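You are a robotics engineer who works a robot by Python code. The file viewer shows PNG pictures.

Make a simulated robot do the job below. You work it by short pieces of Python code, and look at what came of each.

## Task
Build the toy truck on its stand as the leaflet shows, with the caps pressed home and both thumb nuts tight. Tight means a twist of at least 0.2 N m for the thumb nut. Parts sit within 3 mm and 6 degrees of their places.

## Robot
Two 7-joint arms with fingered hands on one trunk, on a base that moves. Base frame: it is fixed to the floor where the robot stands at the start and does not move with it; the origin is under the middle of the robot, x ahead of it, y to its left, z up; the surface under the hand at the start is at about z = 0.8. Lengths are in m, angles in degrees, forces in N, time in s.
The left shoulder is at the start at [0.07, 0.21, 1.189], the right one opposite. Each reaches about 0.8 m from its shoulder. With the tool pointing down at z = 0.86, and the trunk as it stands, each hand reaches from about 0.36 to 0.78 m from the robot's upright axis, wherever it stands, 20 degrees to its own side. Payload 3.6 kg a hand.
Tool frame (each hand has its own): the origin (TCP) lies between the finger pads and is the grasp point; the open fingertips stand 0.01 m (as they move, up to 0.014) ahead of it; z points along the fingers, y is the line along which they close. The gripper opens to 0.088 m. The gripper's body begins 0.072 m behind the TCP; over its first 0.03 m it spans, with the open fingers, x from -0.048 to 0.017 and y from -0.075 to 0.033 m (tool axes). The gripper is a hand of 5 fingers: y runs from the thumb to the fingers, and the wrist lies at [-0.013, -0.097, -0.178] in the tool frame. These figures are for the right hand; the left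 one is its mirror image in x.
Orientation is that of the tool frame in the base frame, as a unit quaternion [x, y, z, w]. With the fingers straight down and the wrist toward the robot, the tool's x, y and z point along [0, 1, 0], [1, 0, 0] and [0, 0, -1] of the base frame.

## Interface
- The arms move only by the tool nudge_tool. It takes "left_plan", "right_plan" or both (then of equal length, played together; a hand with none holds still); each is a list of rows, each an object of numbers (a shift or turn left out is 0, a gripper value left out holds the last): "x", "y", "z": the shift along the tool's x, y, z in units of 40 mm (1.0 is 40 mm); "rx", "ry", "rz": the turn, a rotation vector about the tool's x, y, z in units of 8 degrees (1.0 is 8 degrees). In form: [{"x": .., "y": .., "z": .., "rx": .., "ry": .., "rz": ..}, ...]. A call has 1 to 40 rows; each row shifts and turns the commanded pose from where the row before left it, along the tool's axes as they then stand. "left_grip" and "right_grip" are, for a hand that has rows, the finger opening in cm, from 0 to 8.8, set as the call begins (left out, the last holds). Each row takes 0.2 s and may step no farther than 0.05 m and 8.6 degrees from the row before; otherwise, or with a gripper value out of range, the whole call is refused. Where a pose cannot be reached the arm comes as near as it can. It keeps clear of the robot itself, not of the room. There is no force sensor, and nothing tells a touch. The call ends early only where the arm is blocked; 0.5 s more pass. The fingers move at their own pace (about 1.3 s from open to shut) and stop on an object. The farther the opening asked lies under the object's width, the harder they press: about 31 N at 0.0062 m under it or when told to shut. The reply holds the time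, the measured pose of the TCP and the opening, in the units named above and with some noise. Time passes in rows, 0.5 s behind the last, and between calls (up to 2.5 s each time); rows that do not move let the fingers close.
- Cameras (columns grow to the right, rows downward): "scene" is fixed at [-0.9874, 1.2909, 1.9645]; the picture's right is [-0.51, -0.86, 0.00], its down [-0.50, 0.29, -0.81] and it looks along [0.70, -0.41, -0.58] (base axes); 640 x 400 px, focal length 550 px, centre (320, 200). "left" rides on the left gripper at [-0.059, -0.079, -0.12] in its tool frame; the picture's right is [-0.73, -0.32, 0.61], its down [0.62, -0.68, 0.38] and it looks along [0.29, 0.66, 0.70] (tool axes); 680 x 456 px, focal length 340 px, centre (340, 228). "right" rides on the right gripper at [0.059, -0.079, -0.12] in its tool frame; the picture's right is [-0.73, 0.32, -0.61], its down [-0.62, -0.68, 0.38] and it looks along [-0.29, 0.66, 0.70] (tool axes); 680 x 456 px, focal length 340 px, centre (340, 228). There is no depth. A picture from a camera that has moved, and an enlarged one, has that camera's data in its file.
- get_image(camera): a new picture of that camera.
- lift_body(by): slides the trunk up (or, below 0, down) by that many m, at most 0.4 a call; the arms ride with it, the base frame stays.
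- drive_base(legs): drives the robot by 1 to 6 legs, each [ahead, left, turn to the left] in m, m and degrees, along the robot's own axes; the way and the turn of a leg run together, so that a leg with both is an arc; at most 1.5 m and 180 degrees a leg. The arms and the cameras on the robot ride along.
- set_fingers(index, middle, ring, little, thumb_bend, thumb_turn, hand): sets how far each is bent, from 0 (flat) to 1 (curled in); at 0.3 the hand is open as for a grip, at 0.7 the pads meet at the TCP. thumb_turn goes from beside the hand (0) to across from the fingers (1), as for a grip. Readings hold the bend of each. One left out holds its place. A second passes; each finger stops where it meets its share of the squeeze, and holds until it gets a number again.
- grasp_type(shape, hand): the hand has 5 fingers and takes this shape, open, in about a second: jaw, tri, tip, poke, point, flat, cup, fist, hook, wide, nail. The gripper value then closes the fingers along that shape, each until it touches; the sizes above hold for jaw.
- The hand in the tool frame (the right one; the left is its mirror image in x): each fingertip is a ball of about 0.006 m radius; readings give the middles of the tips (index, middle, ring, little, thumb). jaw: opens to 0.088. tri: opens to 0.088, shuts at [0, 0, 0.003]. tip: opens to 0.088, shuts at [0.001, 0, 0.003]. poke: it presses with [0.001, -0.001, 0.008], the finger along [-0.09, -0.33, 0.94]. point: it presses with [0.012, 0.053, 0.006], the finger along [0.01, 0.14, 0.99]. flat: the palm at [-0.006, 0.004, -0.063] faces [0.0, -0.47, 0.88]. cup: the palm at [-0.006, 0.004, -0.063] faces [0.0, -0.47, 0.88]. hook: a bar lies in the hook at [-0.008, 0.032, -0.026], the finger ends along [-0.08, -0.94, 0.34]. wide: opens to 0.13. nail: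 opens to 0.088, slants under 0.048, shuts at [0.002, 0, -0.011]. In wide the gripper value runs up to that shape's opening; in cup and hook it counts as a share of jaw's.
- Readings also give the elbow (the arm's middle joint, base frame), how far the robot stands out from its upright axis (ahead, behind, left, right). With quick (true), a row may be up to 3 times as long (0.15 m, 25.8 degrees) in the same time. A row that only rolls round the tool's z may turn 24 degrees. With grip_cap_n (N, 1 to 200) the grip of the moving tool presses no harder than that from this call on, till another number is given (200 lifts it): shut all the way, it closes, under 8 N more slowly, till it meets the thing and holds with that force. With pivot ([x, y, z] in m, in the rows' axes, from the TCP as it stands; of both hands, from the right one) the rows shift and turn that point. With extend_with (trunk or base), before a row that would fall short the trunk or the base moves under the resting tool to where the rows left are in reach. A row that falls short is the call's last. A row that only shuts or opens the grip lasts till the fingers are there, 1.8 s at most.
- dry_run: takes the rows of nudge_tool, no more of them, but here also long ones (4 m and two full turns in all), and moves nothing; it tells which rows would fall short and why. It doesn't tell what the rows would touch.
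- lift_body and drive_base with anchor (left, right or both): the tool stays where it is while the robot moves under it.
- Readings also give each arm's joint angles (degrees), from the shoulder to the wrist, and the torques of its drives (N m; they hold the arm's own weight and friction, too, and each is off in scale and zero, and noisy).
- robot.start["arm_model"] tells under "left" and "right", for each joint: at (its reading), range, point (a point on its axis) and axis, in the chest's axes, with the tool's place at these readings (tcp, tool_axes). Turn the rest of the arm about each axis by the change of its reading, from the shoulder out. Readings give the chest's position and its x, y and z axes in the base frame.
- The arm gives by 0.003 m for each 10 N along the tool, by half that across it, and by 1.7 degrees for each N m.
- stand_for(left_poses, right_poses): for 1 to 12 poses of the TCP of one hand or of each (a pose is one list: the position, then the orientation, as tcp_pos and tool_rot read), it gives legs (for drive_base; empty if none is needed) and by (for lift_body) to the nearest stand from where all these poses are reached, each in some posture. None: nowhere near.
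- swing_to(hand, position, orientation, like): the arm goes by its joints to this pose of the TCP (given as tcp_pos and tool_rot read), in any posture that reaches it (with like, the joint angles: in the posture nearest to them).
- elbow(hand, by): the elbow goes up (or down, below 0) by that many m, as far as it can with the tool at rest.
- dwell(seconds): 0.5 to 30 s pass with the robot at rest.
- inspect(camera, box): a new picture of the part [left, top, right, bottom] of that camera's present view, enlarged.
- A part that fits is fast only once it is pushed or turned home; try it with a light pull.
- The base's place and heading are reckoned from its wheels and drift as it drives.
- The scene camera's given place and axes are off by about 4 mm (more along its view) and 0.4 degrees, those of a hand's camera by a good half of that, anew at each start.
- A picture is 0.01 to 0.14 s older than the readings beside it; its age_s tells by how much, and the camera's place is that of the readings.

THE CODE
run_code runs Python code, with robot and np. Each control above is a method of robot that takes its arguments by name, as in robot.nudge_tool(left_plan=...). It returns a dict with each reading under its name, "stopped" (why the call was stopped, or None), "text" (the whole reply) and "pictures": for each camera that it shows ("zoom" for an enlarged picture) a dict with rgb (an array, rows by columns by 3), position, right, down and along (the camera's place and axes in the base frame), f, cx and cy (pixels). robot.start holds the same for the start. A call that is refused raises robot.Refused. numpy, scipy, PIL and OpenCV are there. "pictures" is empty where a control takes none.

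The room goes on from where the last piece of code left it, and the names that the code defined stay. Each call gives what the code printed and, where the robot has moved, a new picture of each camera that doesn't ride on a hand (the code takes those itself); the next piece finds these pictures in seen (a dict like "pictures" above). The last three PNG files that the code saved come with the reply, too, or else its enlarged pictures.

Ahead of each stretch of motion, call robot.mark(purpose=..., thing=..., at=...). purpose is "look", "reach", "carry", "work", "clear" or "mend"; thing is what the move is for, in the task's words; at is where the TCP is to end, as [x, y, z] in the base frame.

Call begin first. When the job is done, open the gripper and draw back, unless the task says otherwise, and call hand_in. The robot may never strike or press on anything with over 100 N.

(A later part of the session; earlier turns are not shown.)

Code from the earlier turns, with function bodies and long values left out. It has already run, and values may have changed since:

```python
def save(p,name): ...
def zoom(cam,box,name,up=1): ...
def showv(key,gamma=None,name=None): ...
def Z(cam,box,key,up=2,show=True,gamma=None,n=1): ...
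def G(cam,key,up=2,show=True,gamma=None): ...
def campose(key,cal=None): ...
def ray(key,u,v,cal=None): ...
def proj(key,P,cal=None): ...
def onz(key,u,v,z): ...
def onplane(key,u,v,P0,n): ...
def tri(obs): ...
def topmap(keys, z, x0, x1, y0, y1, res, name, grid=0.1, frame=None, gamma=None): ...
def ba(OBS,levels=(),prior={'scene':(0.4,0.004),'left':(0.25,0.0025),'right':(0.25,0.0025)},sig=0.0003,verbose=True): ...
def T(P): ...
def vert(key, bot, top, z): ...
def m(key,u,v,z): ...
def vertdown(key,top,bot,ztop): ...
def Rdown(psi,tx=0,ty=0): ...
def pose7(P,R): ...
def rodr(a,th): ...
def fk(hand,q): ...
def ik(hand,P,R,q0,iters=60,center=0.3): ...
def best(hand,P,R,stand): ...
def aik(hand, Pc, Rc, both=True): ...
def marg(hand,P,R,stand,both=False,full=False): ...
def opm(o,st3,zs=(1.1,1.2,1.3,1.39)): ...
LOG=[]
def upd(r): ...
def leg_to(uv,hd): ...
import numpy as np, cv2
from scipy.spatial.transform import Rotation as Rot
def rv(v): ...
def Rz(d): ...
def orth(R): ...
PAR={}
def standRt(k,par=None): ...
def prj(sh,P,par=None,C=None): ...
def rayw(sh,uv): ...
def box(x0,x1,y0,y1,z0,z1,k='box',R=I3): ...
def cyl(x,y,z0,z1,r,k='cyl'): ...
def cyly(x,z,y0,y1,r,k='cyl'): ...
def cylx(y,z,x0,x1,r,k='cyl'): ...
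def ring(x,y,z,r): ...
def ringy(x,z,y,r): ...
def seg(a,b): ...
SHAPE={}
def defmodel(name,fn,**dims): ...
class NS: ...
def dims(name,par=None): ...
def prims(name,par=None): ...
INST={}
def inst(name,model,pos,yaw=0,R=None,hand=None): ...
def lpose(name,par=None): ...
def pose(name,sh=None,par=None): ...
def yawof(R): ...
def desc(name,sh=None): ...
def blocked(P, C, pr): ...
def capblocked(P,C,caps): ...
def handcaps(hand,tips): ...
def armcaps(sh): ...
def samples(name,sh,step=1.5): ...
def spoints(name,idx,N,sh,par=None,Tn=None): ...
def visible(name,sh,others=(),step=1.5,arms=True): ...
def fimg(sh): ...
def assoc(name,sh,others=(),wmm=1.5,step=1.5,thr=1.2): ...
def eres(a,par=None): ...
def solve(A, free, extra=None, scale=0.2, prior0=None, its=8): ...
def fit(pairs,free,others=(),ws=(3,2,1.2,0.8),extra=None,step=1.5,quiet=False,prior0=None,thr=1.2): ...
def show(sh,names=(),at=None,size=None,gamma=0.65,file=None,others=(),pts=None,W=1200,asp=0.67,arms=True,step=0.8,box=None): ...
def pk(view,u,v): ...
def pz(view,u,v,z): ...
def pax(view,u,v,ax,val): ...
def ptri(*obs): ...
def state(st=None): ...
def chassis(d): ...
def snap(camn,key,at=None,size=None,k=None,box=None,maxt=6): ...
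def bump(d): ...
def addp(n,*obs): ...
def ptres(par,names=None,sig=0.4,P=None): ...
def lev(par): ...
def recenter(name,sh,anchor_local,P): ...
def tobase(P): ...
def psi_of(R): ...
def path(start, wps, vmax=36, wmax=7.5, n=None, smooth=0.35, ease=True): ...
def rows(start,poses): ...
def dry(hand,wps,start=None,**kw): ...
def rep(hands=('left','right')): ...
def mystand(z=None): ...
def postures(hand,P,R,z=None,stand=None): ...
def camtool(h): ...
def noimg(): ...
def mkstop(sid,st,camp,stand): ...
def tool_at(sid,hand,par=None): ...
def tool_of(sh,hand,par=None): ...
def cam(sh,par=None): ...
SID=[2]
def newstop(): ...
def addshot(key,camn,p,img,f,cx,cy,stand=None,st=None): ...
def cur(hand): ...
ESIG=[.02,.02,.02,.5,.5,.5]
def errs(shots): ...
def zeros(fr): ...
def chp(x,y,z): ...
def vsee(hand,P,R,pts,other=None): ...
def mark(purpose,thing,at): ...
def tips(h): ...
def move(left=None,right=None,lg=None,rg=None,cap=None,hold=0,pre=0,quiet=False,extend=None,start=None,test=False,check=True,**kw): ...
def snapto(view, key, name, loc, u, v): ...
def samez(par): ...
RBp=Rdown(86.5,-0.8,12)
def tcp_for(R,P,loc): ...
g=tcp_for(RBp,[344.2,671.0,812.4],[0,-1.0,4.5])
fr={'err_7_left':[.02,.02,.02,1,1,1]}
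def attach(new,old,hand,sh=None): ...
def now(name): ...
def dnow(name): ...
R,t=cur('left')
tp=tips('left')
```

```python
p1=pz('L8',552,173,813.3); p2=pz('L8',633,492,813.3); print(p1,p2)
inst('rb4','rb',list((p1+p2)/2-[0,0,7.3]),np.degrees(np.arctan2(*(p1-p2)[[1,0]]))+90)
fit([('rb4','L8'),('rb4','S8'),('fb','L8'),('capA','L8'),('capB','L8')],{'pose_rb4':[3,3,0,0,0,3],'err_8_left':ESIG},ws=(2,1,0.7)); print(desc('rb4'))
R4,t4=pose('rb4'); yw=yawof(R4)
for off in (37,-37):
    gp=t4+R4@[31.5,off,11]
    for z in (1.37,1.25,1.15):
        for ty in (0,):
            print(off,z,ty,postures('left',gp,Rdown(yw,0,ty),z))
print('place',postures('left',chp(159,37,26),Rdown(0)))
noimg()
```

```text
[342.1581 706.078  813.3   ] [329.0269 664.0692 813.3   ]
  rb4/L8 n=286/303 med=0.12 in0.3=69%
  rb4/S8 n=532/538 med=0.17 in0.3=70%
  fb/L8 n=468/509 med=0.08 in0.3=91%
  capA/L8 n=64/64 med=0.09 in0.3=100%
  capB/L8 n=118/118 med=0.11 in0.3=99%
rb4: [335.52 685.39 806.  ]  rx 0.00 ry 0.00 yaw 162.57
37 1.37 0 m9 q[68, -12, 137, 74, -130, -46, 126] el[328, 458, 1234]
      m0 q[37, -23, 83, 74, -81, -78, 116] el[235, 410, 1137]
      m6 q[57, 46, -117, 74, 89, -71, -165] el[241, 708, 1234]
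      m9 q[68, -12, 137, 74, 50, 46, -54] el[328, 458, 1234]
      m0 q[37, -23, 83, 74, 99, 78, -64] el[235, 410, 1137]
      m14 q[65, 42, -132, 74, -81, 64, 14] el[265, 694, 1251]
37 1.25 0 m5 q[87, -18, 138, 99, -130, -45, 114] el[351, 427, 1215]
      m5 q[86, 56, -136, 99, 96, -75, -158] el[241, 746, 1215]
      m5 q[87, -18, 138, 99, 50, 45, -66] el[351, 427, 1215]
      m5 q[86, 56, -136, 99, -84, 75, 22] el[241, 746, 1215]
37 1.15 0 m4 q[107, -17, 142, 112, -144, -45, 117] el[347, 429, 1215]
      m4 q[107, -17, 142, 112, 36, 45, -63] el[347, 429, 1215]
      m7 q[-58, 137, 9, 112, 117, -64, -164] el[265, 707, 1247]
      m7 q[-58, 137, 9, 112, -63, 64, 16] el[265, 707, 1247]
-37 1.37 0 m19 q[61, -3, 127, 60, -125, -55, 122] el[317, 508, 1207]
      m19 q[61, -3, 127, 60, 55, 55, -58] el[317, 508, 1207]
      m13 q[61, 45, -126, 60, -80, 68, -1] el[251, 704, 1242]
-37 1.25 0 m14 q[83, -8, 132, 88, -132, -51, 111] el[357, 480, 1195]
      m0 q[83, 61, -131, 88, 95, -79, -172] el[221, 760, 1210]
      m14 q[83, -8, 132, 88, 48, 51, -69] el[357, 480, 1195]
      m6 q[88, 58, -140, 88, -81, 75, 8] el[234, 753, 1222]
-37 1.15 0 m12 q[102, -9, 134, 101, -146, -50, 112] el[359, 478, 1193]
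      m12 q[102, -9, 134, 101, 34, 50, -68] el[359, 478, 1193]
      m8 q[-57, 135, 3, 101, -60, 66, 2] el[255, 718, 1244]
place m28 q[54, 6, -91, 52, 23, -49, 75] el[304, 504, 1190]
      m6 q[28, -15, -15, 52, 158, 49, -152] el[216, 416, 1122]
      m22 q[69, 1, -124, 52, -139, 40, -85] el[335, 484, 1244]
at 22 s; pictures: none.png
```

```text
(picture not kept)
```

```python
Rf,tf=pose('fb'); yf=yawof(Rf)
for z in (1.37,1.30,1.24,1.18):
    print('trunk',z)
    print(' fb pick -74',postures('left',tf+Rf@[32,-39,13],Rdown(yf-180),z))
    print(' fb place 0',postures('left',chp(-159.5,39,28),Rdown(0),z))
    for ty in(-12,12): print(' rb pick ty',ty,postures('left',t4+R4@[31.5,39,13],Rdown(yw,0,ty),z))
noimg()
```

```text
trunk 1.37
 fb pick -74 out by 39
 fb place 0 m21 q[-30, -2, -36, 113, -40, -58, 39] el[-78, 477, 1093]
      m21 q[-30, -2, -36, 113, 140, 58, -141] el[-78, 477, 1093]
 rb pick ty -12 m6 q[68, -17, 140, 78, -140, -37, 143] el[325, 433, 1239]
      m12 q[64, 40, -131, 78, 87, -68, -148] el[269, 685, 1243]
      m6 q[68, -17, 140, 78, 40, 37, -37] el[325, 433, 1239]
      m12 q[64, 40, -131, 78, -93, 68, 32] el[269, 685, 1243]
 rb pick ty 12 m13 q[64, -9, 129, 69, -119, -60, 112] el[321, 474, 1217]
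      m0 q[71, 38, -147, 69, 124, -58, 172] el[284, 681, 1265]
      m13 q[64, -9, 129, 69, 61, 60, -68] el[321, 474, 1217]
      m13 q[62, 45, -126, 69, -73, 67, -3] el[251, 705, 1245]
trunk 1.3
 fb pick -74 out by 1
 fb place 0 m14 q[-35, -8, -37, 126, -41, -65, 26] el[-99, 443, 1040]
      m14 q[-35, -8, -37, 126, 139, 65, -154] el[-99, 443, 1040]
 rb pick ty -12 m2 q[80, -20, 141, 94, -137, -35, 135] el[341, 412, 1228]
      m8 q[77, 47, -136, 94, 88, -73, -143] el[269, 713, 1230]
      m2 q[80, -20, 141, 94, 43, 35, -45] el[341, 412, 1228]
      m8 q[77, 47, -136, 94, -92, 73, 37] el[269, 713, 1230]
 rb pick ty 12 m11 q[78, -11, 135, 85, -125, -56, 106] el[348, 462, 1215]
      m11 q[78, -11, 135, 85, 55, 56, -74] el[348, 462, 1215]
      m10 q[76, 53, -132, 85, -74, 70, 3] el[245, 736, 1233]
trunk 1.24
 fb pick -74 m13 q[61, 66, -102, 47, 150, -66, -119] el[184, 771, 1160]
      m16 q[71, 64, -122, 47, -17, 65, 56] el[198, 768, 1174]
 fb place 0 m7 q[-39, -16, -39, 135, -45, -71, 14] el[-110, 402, 1000]
      m0 q[102, -18, -141, 135, 42, -81, 168] el[340, 393, 1278]
      m6 q[-39, -16, -39, 135, 135, 71, -166] el[-110, 402, 1000]
      m1 q[106, -22, -143, 135, -136, 77, -8] el[329, 373, 1293]
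 rb pick ty -12 m0 q[90, -23, 142, 105, -137, -35, 130] el[345, 400, 1219]
      m4 q[90, 51, -141, 105, 90, -76, -141] el[262, 730, 1217]
      m0 q[90, -23, 142, 105, 43, 35, -50] el[345, 400, 1219]
      m4 q[90, 51, -141, 105, -90, 76, 39] el[262, 730, 1217]
 rb pick ty 12 m9 q[87, -14, 135, 96, -128, -57, 103] el[356, 450, 1204]
      m9 q[87, -14, 135, 96, 52, 57, -77] el[356, 450, 1204]
      m6 q[90, 58, -139, 96, -73, 74, 6] el[234, 753, 1218]
trunk 1.18
 fb pick -74 m0 q[95, 33, 144, 59, -113, -80, -156] el[304, 684, 1180]
      m14 q[75, 74, -110, 59, 146, -67, -112] el[162, 789, 1142]
      m0 q[95, 33, 144, 59, 67, 80, 24] el[304, 684, 1180]
      m15 q[84, 72, -124, 59, -28, 65, 65] el[169, 788, 1152]
 fb place 0 m0 q[-37, -21, -46, 142, -50, -81, 8] el[-100, 376, 945]
      m1 q[117, -17, -133, 142, 51, -75, 168] el[320, 394, 1293]
      m1 q[121, -21, -134, 142, -128, 71, -8] el[305, 375, 1308]
 rb pick ty -12 none (-0)
 rb pick ty 12 m8 q[100, -12, 139, 104, -138, -55, 105] el[358, 456, 1210]
      m8 q[100, -12, 139, 104, 42, 55, -75] el[358, 456, 1210]
      m1 q[-63, 146, 0, 104, 139, -55, 170] el[294, 676, 1269]
      m2 q[-63, 141, 4, 104, -47, 58, -6] el[282, 694, 1262]
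at 22 s; pictures: none.png
```

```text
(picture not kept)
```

```python
snap('scene','S8w',box=[190,205,300,295],maxt=4); show('S8w',gamma=0.6)
show('L1b',gamma=0.6)
```

```text
at 22 s; pictures: S8w.png, L1b.png
```

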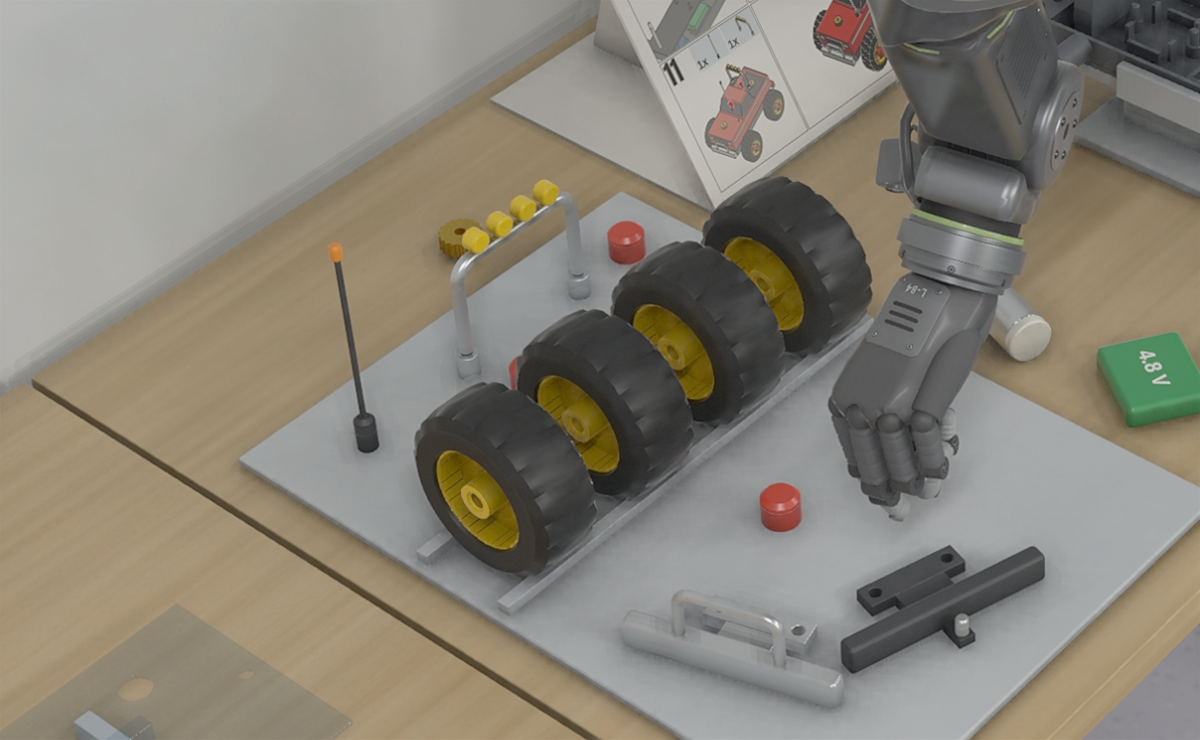

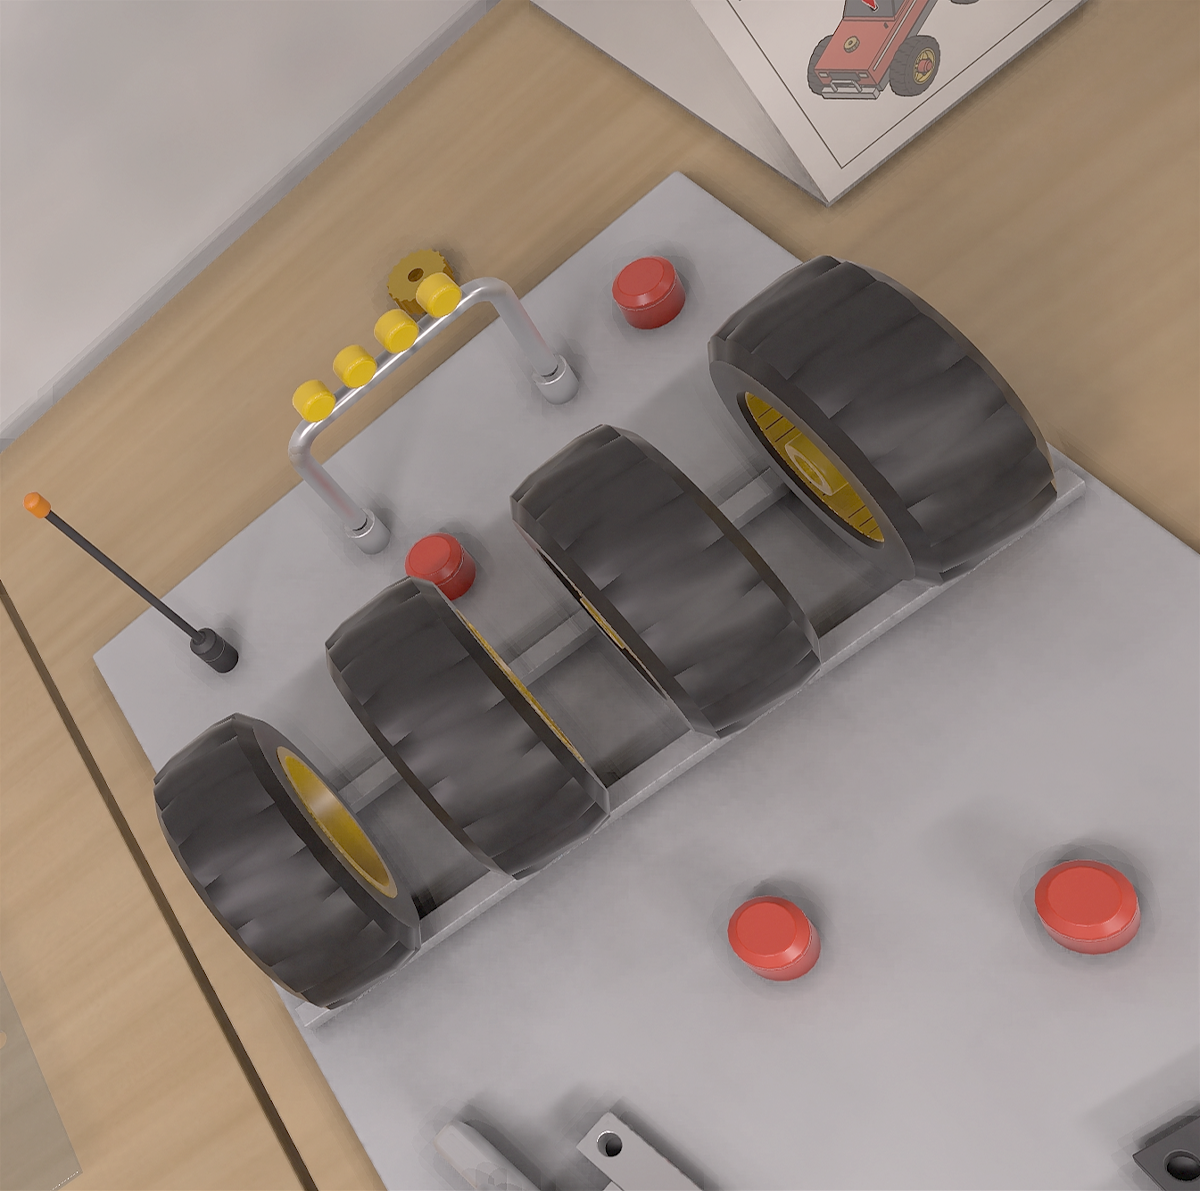

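```python
for n,o in dict(hub1=[('S8w',761,282),('L1b',808,466)],anttop=[('S8w',336,251),('L1b',36,504)],antsock=[('S8w',364,420),('L1b',205,641)],capC=[('S8w',626,231),('L1b',645,277)],
   lampA=[('S8w',476,240),('L1b',313,400)],lampD=[('S8w',545,192),('L1b',439,294)],footA=[('S8w',468,356),('L1b',362,525)],footB=[('S8w',579,277),('L1b',551,368)],rail=[('S8w',508,607),('L1b',306,1017)]).items(): print(n,*ptri(*o))
print('nut2',pz('L1b',416,274,813.1),'capD',pz('L1b',435,554,823.5))
h1=ptri(('S8w',761,282),('L1b',808,466))[0]
for uv in [(761,282),(673,353),(576,425),(476,501)]: print(pz('S8w',*uv,h1[2]).round(1))
print('rim',pax('L1b',746,392,1,h1[1]),pax('L1b',884,542,1,h1[1]),'tyre',pax('L1b',711,362,1,h1[1]),pax('L1b',914,580,1,h1[1]))
```

```text
hub1 [517.1303 594.0026 858.5832] [0.25, 0.25]
anttop [638.2049 782.9301 941.7486] [0.15, 0.15]
antsock [639.0514 782.5468 823.8077] [0.32, 0.32]
capC [643.5875 573.8446 821.1612] [0.12, 0.12]
lampA [638.3023 690.1431 890.6813] [0.12, 0.12]
lampD [639.2489 635.8073 889.8381] [0.21, 0.21]
footA [638.4232 706.7778 818.4913] [0.1, 0.1]
footB [640.099  617.8122 817.4195] [0.72, 0.72]
rail [487.7499 826.0346 810.1163] [0.63, 0.63]
nut2 [728.9609 627.1784 813.1   ] capD [602.1151 692.5841 823.5   ]
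[517.4 594.  858.6]
[514.8 668.  858.6]
[515.6 741.4 858.6]
[515.4 814.  858.6]
rim [537.2462 594.0026 879.1076] [487.4942 594.0026 848.8936] tyre [553.5085 594.0026 879.3175] [478.3079 594.0026 837.115 ]
at 22 s; pictures: none, as the robot has not moved
```

```python
FBp=Rdown(yf-180); gf=tcp_for(FBp,tf+Rf@[32,-39,9.5],[0,0,3.5]); print(gf)
mark('mend','front bumper',gf)
upd(robot.grasp_type(shape='tri',hand='left')); newstop(); tips('left')
mark('reach','front bumper',gf)
wp=[([350,690,900],Rdown(55,0,6)),([385,750,1000],Rdown(-30))]
if move(left=wp,test=True): 
    r=move(left=wp,lg=26); tips('left')
    print(postures('left',[385,750,880],Rdown(-30),1.25))
```

```text
[405.8754 797.7177 818.8434]
left tips tool [[-6.2, 47.9, 3.0], [6.9, 47.3, 3.8], [20.4, -6.7, -45.9], [0.4, -48.0, 2.1]] bend [0.32, 0.32, 0.95, 0.96, 0.35, 0.98]
n=18 every row is in reach
left rows 18 at [ 383.9  750.3 1001. ] off [-1.1  0.3  1. ] deg [ 0.08 -0.06  0.29] w 24.8 q [80.0, 91.2, -116.3, 97.9, 119.0, -22.6, -50.2]
stop 10 t 28.1 chest z 1.3698
left tips tool [[-6.9, 19.2, 2.5], [7.3, 18.8, 3.8], [21.1, -6.4, -47.2], [-0.6, -19.1, 2.3]] bend [0.58, 0.58, 0.95, 0.96, 0.59, 1.0]
m8 q[102, 20, 138, 97, -73, -69, -154] el[334, 628, 1286]
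      m37 q[-29, 70, 11, 97, 93, -43, -40] el[31, 796, 1149]
      m8 q[102, 20, 138, 97, 107, 69, 26] el[334, 628, 1286]
      m33 q[-31, 74, 9, 97, -82, 38, 139] el[38, 803, 1168]
      m38 q[-24, 92, -15, 97, 126, -21, -55] el[80, 813, 1241]
      m18 q[-47, 113, -12, 97, -143, -17, -130] el[158, 790, 1308]
      m42 q[-24, 92, -15, 97, -54, 21, 125] el[80, 813, 1241]
at 28 s; pictures: scene
```

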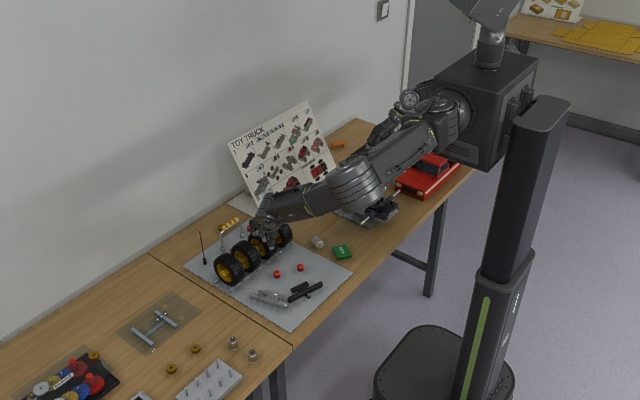

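```python
upd(robot.lift_body(by=-0.115,anchor='right')); newstop(); rep()
gf=tcp_for(FBp,tf+Rf@[32,-39,9.5],[0,0,3.0])
wp=[(gf+[0,0,50],FBp),(gf+[0,0,24],FBp,14)]
if move(left=wp+[(gf,FBp)],test=True):
    r=move(left=wp)
    s='L%d'%SID[0]; snap('left',s,at=[tf+[0,0,15],PAR['pose_capB'][:3]],size=110,maxt=6)
    fit([(o,s) for o in('fb','capA','capB','rb4')],{'err_%d_left'%SID[0]:[.02,.02,.02,1,1,1]},ws=(3,1.5,0.8)); print(PAR['err_%d_left'%SID[0]].round(2)); tp=tips('left'); print(tp[[0,1,4]].round(1),cur('left')[1])
    show(s,['fb','capA','capB','rb4'],pts=tp[[0,1,4]],W=1000)
```

```text
left [383.  750.8 887. ] psi -29.7 z [ 0.0015  0.0026 -1.    ] w 24.8 q [81.3, 91.2, -117.7, 97.8, 119.2, -22.5, -50.3]
right [440.3  81.4 961.4] psi 60.0 z [ 0.0011  0.004  -1.    ] w 87.6 q [50.2, 67.7, -64.8, 113.3, 85.3, -49.2, -21.9]
t 30.6 chest z 1.2568
n=10 every row is in reach
left rows 10 at [406.2 796.8 841.6] off [ 0.3 -0.9 -0.8] deg [ 0.12 -0.18 -0.15] w 24.8 q [63.7, 67.2, -105.0, 50.5, 150.5, -65.0, -118.4]
stop 12 t 33.1 chest z 1.2578
  fb/L12 n=372/401 med=0.08 in0.3=88%
  capA/L12 n=21/21 med=0.20 in0.3=71%
  capB/L12 n=115/119 med=0.11 in0.3=84%
  rb4/L12 n=236/237 med=0.09 in0.3=89%
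[-0.01  0.   -0.   -0.25  0.55 -0.05]
left tips tool [[-6.9, 19.2, 2.5], [7.3, 18.8, 3.8], [21.1, -6.4, -47.2], [-0.6, -19.1, 2.3]] bend [0.58, 0.58, 0.95, 0.96, 0.59, 1.0]
[[404.4 777.  839. ]
 [418.  781.2 837.7]
 [400.3 815.6 839.2]] [405.9511 797.3382 841.5071]
at 33 s; pictures: scene, L12.png
```

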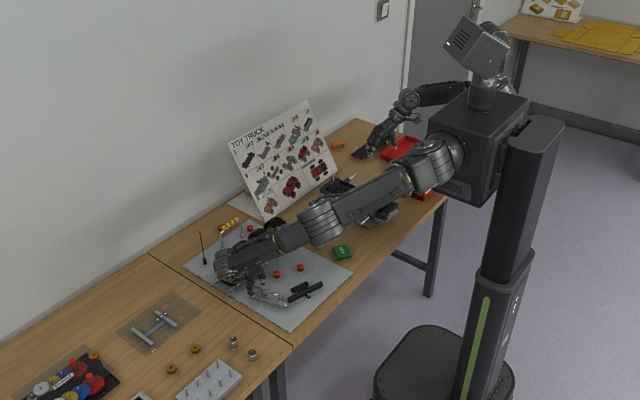

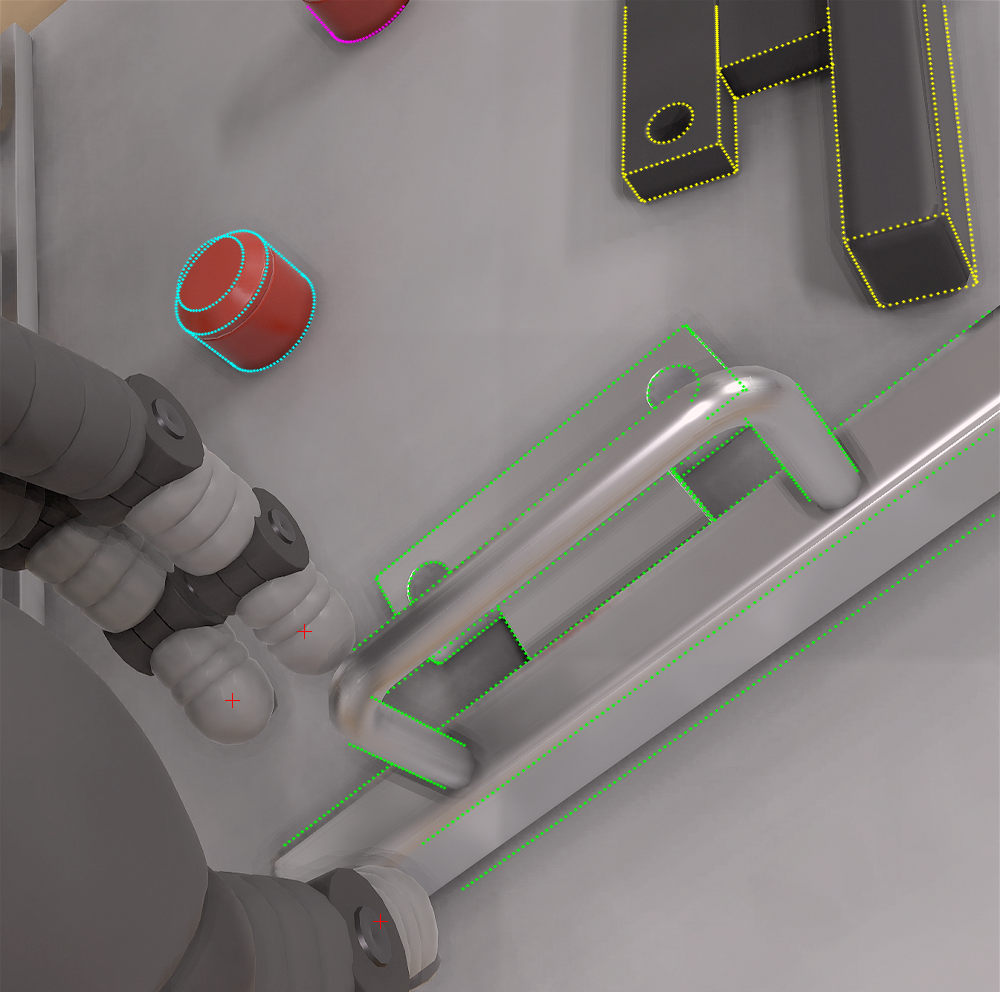

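```python
def look(h,names,at=None,size=110,maxt=6,ws=(3,1.5,0.8),others=(),sig=1.0,box=None,quiet=False):
    s='%s%d'%(h[0].upper(),SID[0]); snap(h,s,at=at,size=size,maxt=maxt,box=box)
    if names and h!='scene':
        k='err_%d_%s'%(SID[0],h); fit([(o,s) for o in names],{k:[.02,.02,.02,sig,sig,sig]},ws=ws,others=list(names)+list(others),quiet=quiet); print(k,PAR[k].round(2))
    return s
r=move(left=[(gf,FBp)],vmax=9)
r=move(left=[],lg=0,cap=20,n=0); tp=tips('left'); print(tp[[0,1,4]].round(1))
s=look('left',['capB','rb4'],at=[tf+[0,0,15],PAR['pose_capB'][:3]])
inst('fb2','fb',PAR['pose_fb'][:3],yf); fit([('fb2',s)],{'pose_fb2':[2,2,.3,1,1,2]},ws=(2.5,1.5,0.8)); print(desc('fb2'))
attach('fbh','fb2','left')
mark('carry','front bumper',chp(-159.5,39,28))
R,t=cur('left'); r=move(left=[(t+[0,0,10],R,6),(t+[0,-3,40],R,14)]); tp=tips('left')
s=look('left',['capB','rb4'],at=[now('fbh')[1]+[0,0,15],PAR['pose_capB'][:3]],others=['fbh'])
print(dnow('fbh')); fit([('fbh',s)],{'pose_fbh':[2,2,2,3,3,3]},ws=(2.5,1.5,0.8)); print(dnow('fbh'))
show(s,['fbh','capB','rb4'],W=1000)
```

```text
left rows 5 at [406.5 797.5 819. ] off [ 0.6 -0.2  0.6] deg [-0.31  0.36 -0.06] w 24.8 q [55.5, 63.5, -94.9, 43.9, 147.1, -67.6, -119.2]
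stop 13 t 34.4 chest z 1.2545
left rows 1 at [406.7 797.1 819. ] off [ 0.2 -0.4  0. ] deg [ 0.01 -0.04 -0.04] w 5.5 q [55.5, 63.5, -94.9, 44.0, 147.1, -67.6, -119.2]
stop 14 t 35.8 chest z 1.2545
left tips tool [[-6.9, 10.0, 2.9], [7.7, 9.3, 4.5], [20.7, -5.2, -49.0], [-1.1, -9.6, 2.6]] bend [0.66, 0.67, 0.97, 0.98, 0.68, 1.0]
[[402.7 785.6 816.2]
 [416.6 790.2 814.5]
 [403.1 806.1 816.4]]
  capB/L14 n=111/119 med=0.10 in0.3=90%
  rb4/L14 n=162/167 med=0.09 in0.3=93%
err_14_left [ 0.    0.    0.   -0.2  -0.24 -0.43]
  fb2/L14 n=255/406 med=0.24 in0.3=56%
fb2: [377.41 754.98 805.65]  rx -0.08 ry 0.01 yaw 104.71
left rows 6 at [405.6 794.9 859.3] off [-0.9  1.   0.8] deg [0.26 0.1  0.39] w 4.1 q [60.2, 70.5, -94.2, 55.4, 142.2, -66.4, -112.2]
stop 15 t 37.6 chest z 1.2545
left tips tool [[-6.9, 10.0, 2.9], [9.2, 7.8, 4.4], [20.8, -4.5, -54.8], [-1.4, -10.4, 2.6]] bend [0.67, 0.68, 1.0, 1.0, 0.68, 1.0]
  capB/L15 n=119/119 med=0.11 in0.3=79%
  rb4/L15 n=148/162 med=0.06 in0.3=93%
err_15_left [ 0.   -0.   -0.    0.07  0.38 -0.76]
fbh: [376.89 753.23 845.52] rx -0.06 ry -0.26 yaw 105.10
  fbh/L15 n=215/374 med=0.21 in0.3=60%
fbh: [377.57 752.45 844.65] rx -1.04 ry -0.72 yaw 104.62
at 38 s; pictures: scene, L15.png
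```

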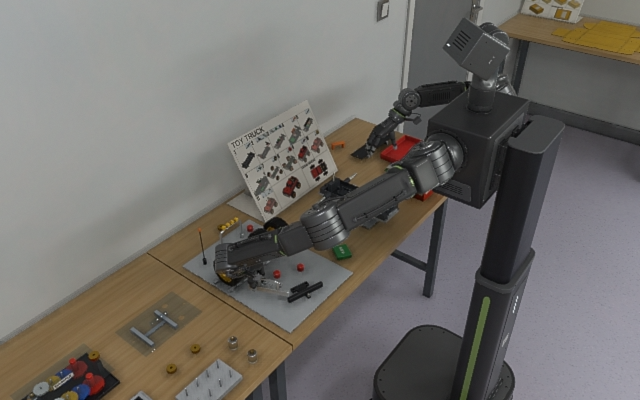

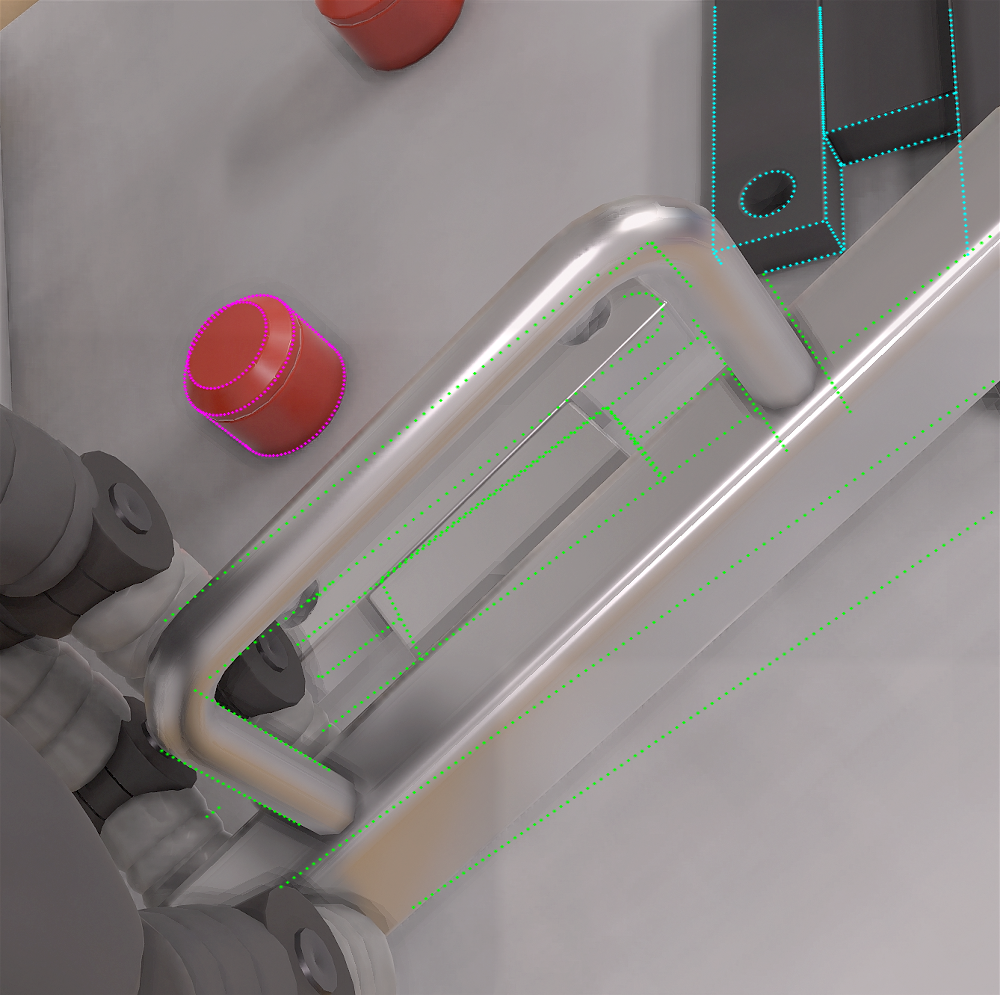

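```python
def pnp(name,obs,sig=[3,3,3,10,10,10]):
    O=[(pk(v,u,w),np.array(l,float)) for v,u,w,l in obs]
    def f(par):
        r=[]
        for (sh,uv),l in O:
            R,t=pose(name,sh,par); t0,d=rayw(sh,uv); r.extend(np.cross(R@l+t-t0,d)/0.3)
        return np.array(r)
    solve([],{'pose_'+name:sig},[(f,{'pose_'+name})],its=15); print('pnp rms',(np.sqrt((f(PAR)**2).mean())*0.3).round(2))
pnp('fbh',[('L15',666,303,[7.3,28.8,7.3]),('L15',568,402,[7.3,15,7.4]),('L15',370,596,[7.3,-15,7.4]),('L15',785,385,[32,28,17.5]),('L15',325,810,[32,-28,17.5])]); print(dnow('fbh'))
s2=look('scene',[],at=now('fbh')[1]+[0,25,10],size=110,maxt=1)
fit([('fbh','L15'),('fbh',s2)],{'pose_fbh':[2,2,2,3,3,3]},ws=(2,1.5,0.8)); print(dnow('fbh'))
show('L15',['fbh'],W=1000); show(s2,['fbh'],W=1000,arms=False)
```

```text
pnp rms 0.19
fbh: [380.99 752.01 844.79] rx 0.47 ry -1.23 yaw 111.95
  fbh/L15 n=347/390 med=0.10 in0.3=73%
  fbh/S15 n=330/421 med=0.19 in0.3=65%
fbh: [381.24 751.78 844.56] rx -0.27 ry -1.50 yaw 112.89
at 38 s; pictures: L15.png, S15.png
```

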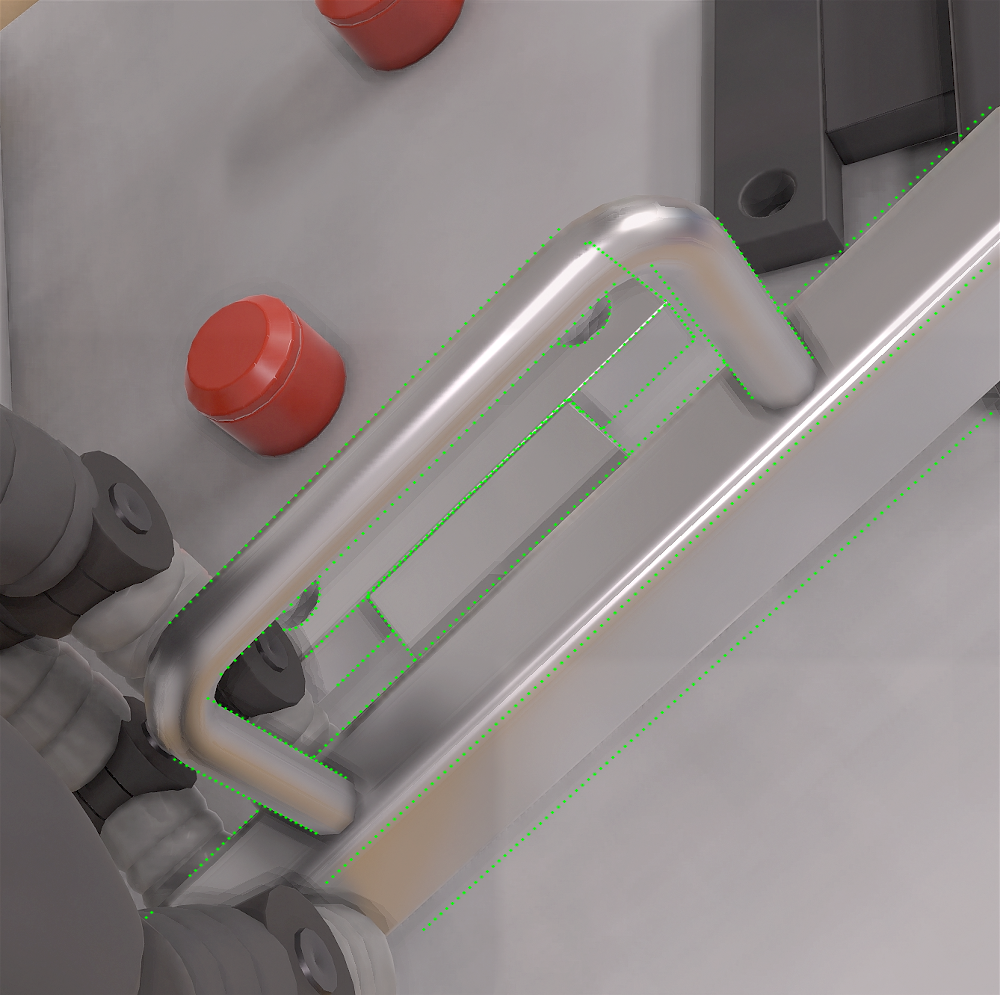

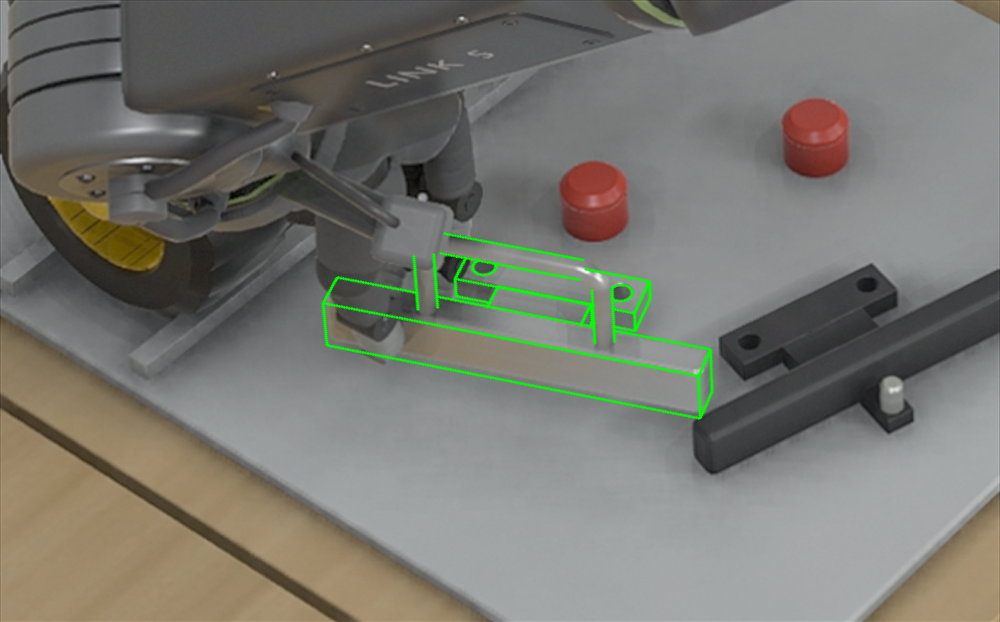

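```python
def target(x,y,z,yaw=0,R=None):
    Rc,tc=pose('ch'); return Rc@(Rz(yaw) if R is None else R), Rc@np.array([x,y,z],float)+tc
def toolfor(name,tg,d=(0,0,0)):
    Rl,tl=lpose(name); R=tg[0]@Rl.T; return (tg[1]+np.array(d,float)-R@tl, R)
TFB=target(-127.5,0,15.6,180)
mark('carry','front bumper',toolfor('fbh',TFB)[0])
upd(robot.lift_body(by=0.11,anchor='right')); newstop(); rep()
hv=toolfor('fbh',TFB,[0,0,24]); print(hv[0],psi_of(hv[1])); print(postures('left',*hv))
for wp in ([([285,420,955],Rdown(-20)),toolfor('fbh',TFB,[-4,10,60]),hv],[([300,520,965],Rdown(-8)),toolfor('fbh',TFB,[-4,10,50]),hv]):
    move(left=wp+[toolfor('fbh',TFB)],test=True)
```

```text
left [407.  794.1 967.2] psi -74.2 z [-0.007  -0.0015 -1.    ] w 4.2 q [61.2, 70.5, -95.6, 55.4, 142.8, -66.2, -112.4]
right [439.6  81.2 958.3] psi 59.9 z [-0.0013  0.0045 -1.    ] w 87.6 q [41.6, 60.9, -70.4, 101.4, 81.6, -37.5, -30.3]
t 39.8 chest z 1.3634
[260.6385 302.3607 906.1311] -7.039868467931743
m21 q[-31, 0, -37, 120, -35, -60, 29] el[-82, 491, 1087]
      m18 q[-31, 0, -37, 120, 145, 60, -151] el[-82, 491, 1087]
n=18 every row is in reach
n=18 every row is in reach
at 40 s; pictures: scene
```

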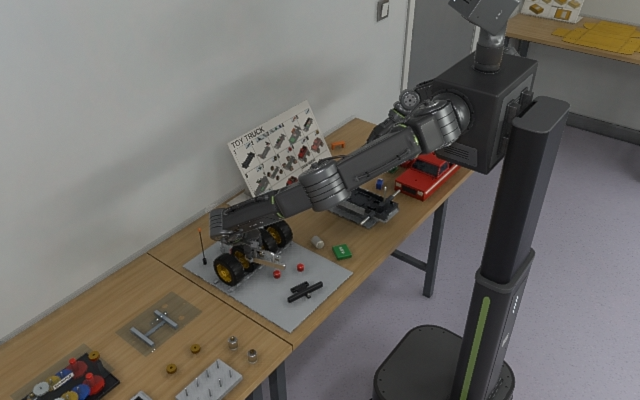

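```python
r=move(left=[([300,520,965],Rdown(-10)),toolfor('fbh',TFB,[-5,10,55]),toolfor('fbh',TFB,[0,0,24])+(14,)],vmax=32); tips('left')
sl=look('left',['ch'],at=[chp(-150,0,30),chp(-110,0,30)],size=110,others=['fbh'])
sr=look('right',['ch'],at=[chp(-150,0,30),chp(-60,0,20)],size=110,others=['fbh'],maxt=4)
ss=look('scene',[],at=chp(-140,0,30),size=110,maxt=1)
print(dnow('fbh'))
show(sl,['fbh','ch'],W=1100); show(sr,['fbh','ch'],W=900); show(ss,['fbh','ch'],W=900)
```

```text
left rows 20 at [259.6 301.6 907.2] off [-1.  -0.7  1.1] deg [ 0.1  -0.29 -0.34] w 4.7 q [-14.5, 16.8, -54.3, 120.1, -31.3, -72.0, 50.7]
stop 17 t 45.4 chest z 1.3646
left tips tool [[-9.3, 8.3, 2.9], [7.2, 5.9, 3.4], [21.4, -3.4, -55.0], [-1.2, -9.7, 2.9]] bend [0.69, 0.7, 1.0, 1.0, 0.68, 1.0]
  ch/L17 n=773/799 med=0.08 in0.3=93%
err_17_left [ 0.01 -0.    0.01  0.01  0.21  0.07]
  ch/R17 n=1555/1558 med=0.09 in0.3=93%
err_17_right [ 0.    0.01  0.02 -0.38  0.71  0.27]
fbh: [290.33 262.16 894.35] rx -0.12 ry 0.29 yaw 179.65
at 45 s; pictures: scene, L17.png, R17.png, S17.png
```

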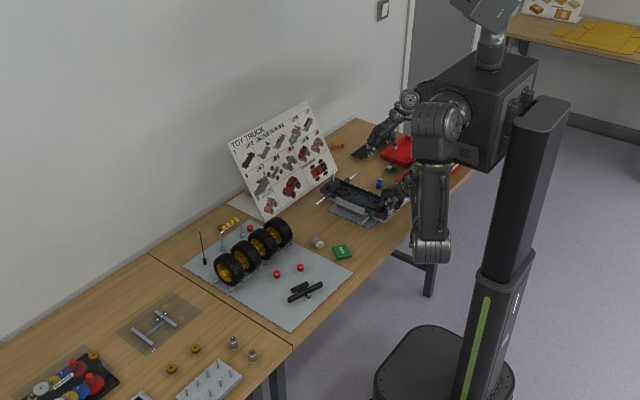

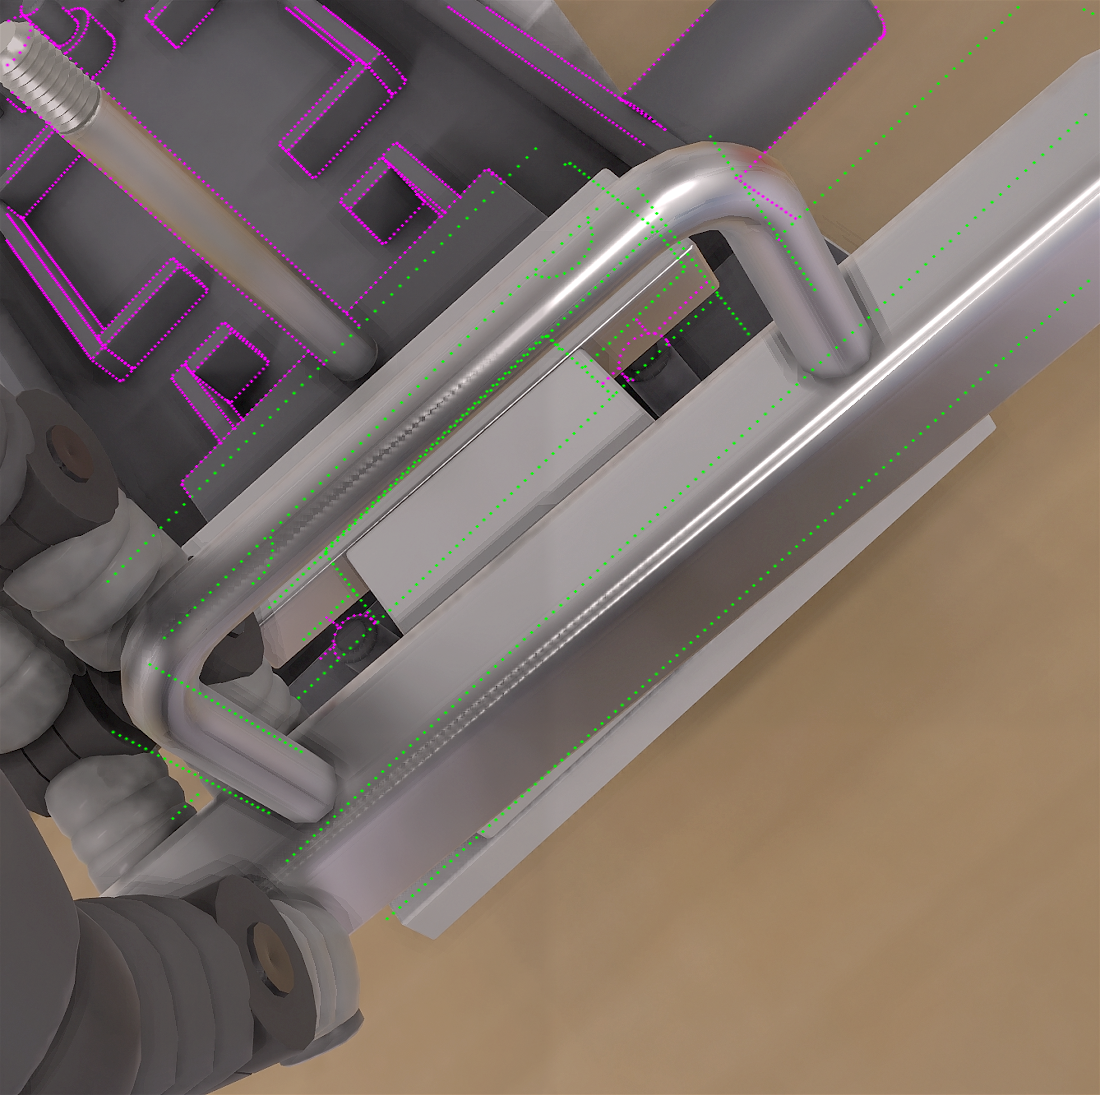

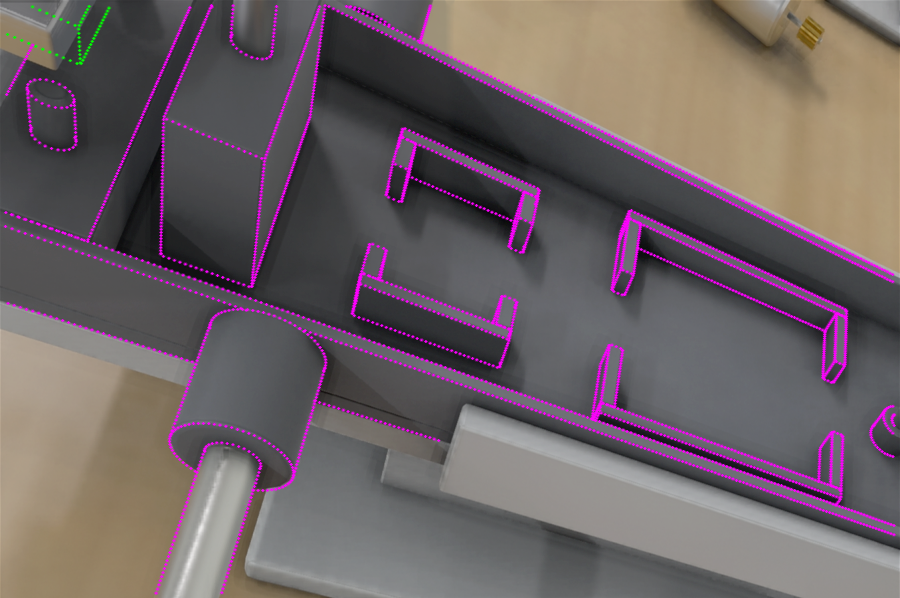

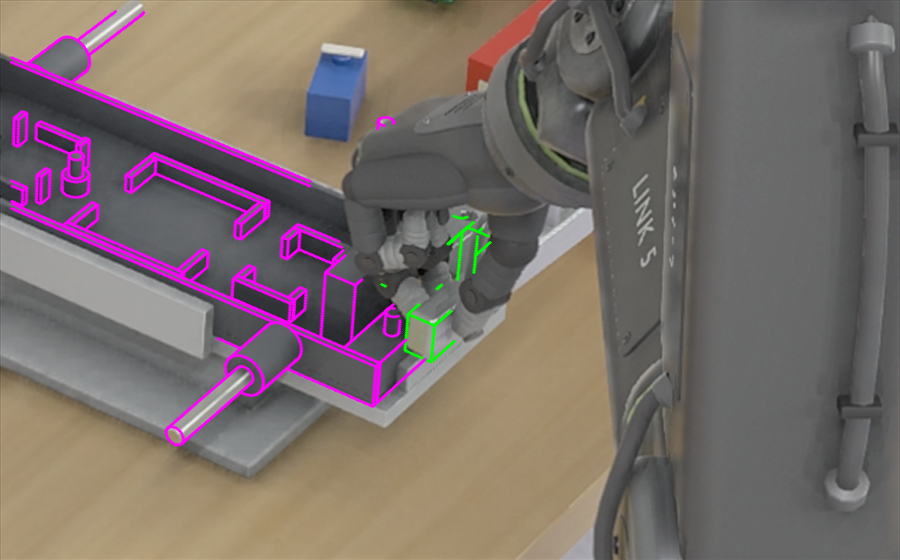

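```python
pnp('fbh',[('L17',692,245,[7.3,28.8,7.3]),('L17',582,348,[7.3,15,7.4]),('L17',346,553,[7.3,-15,7.4]),('L17',607,168,[-7.3,28.8,7.3]),('L17',833,352,[32,28,17.5]),('L17',305,797,[32,-28,17.5])]); print(dnow('fbh'))
A,sd=fit([('fbh','L17'),('fbh','R17')],{'pose_fbh':[2,2,2,3,3,3]},ws=(2,1.2,0.7),others=['ch']); print(dnow('fbh'),sd)
def tipsin(name,h):
    R,t=now(name); print('tips in',name,((tips(h)[[0,1,4]]-t)@R).round(1).tolist())
tipsin('fbh','left')
show('L17',['fbh'],W=1100,others=['ch'])
print([ (l['t'],l['left_grip_width'],l['left_bend'],l['left_joint torques']) for l in LOG[-5:]])
```

```text
pnp rms 0.12
fbh: [288.56 260.66 893.67] rx -1.54 ry 3.33 yaw 176.98
  fbh/L17 n=380/406 med=0.09 in0.3=86%
  fbh/R17 n=26/26 med=0.06 in0.3=100%
fbh: [288.78 260.78 893.73] rx -2.71 ry 3.21 yaw 177.56 {'pose_fbh': array([0.0888, 0.0701, 0.0861, 0.1054, 0.1561, 0.1201])}
left tips tool [[-9.3, 8.3, 2.9], [7.2, 5.9, 3.4], [21.4, -3.4, -55.0], [-1.2, -9.7, 2.9]] bend [0.69, 0.7, 1.0, 1.0, 0.68, 1.0]
tips in fbh [[22.7, -30.3, 10.8], [23.7, -46.9, 9.4], [39.9, -40.0, 10.8]]
[(34.4, 0.0248, [0.58, 0.58, 0.95, 0.96, 0.59, 1.0], [8.19, 6.93, 4.07, -1.15, 0.22, -0.31, -0.1]), (35.8, 0.0055, [0.66, 0.67, 0.97, 0.98, 0.68, 1.0], [8.55, 7.64, 3.91, -1.12, 0.28, -0.23, -0.1]), (37.6, 0.0041, [0.67, 0.68, 1.0, 1.0, 0.68, 1.0], [7.75, 6.38, 4.92, -0.9, 0.39, -0.32, -0.08]), (39.8, 0.0042, [0.69, 0.67, 1.0, 1.0, 0.68, 1.0], [8.71, 7.04, 4.95, -0.54, 0.23, -0.32, -0.02]), (45.4, 0.0047, [0.69, 0.7, 1.0, 1.0, 0.68, 1.0], [0.25, -0.82, 0.55, 5.38, -0.46, 0.41, -0.01])]
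at 45 s; pictures: L17.png
```

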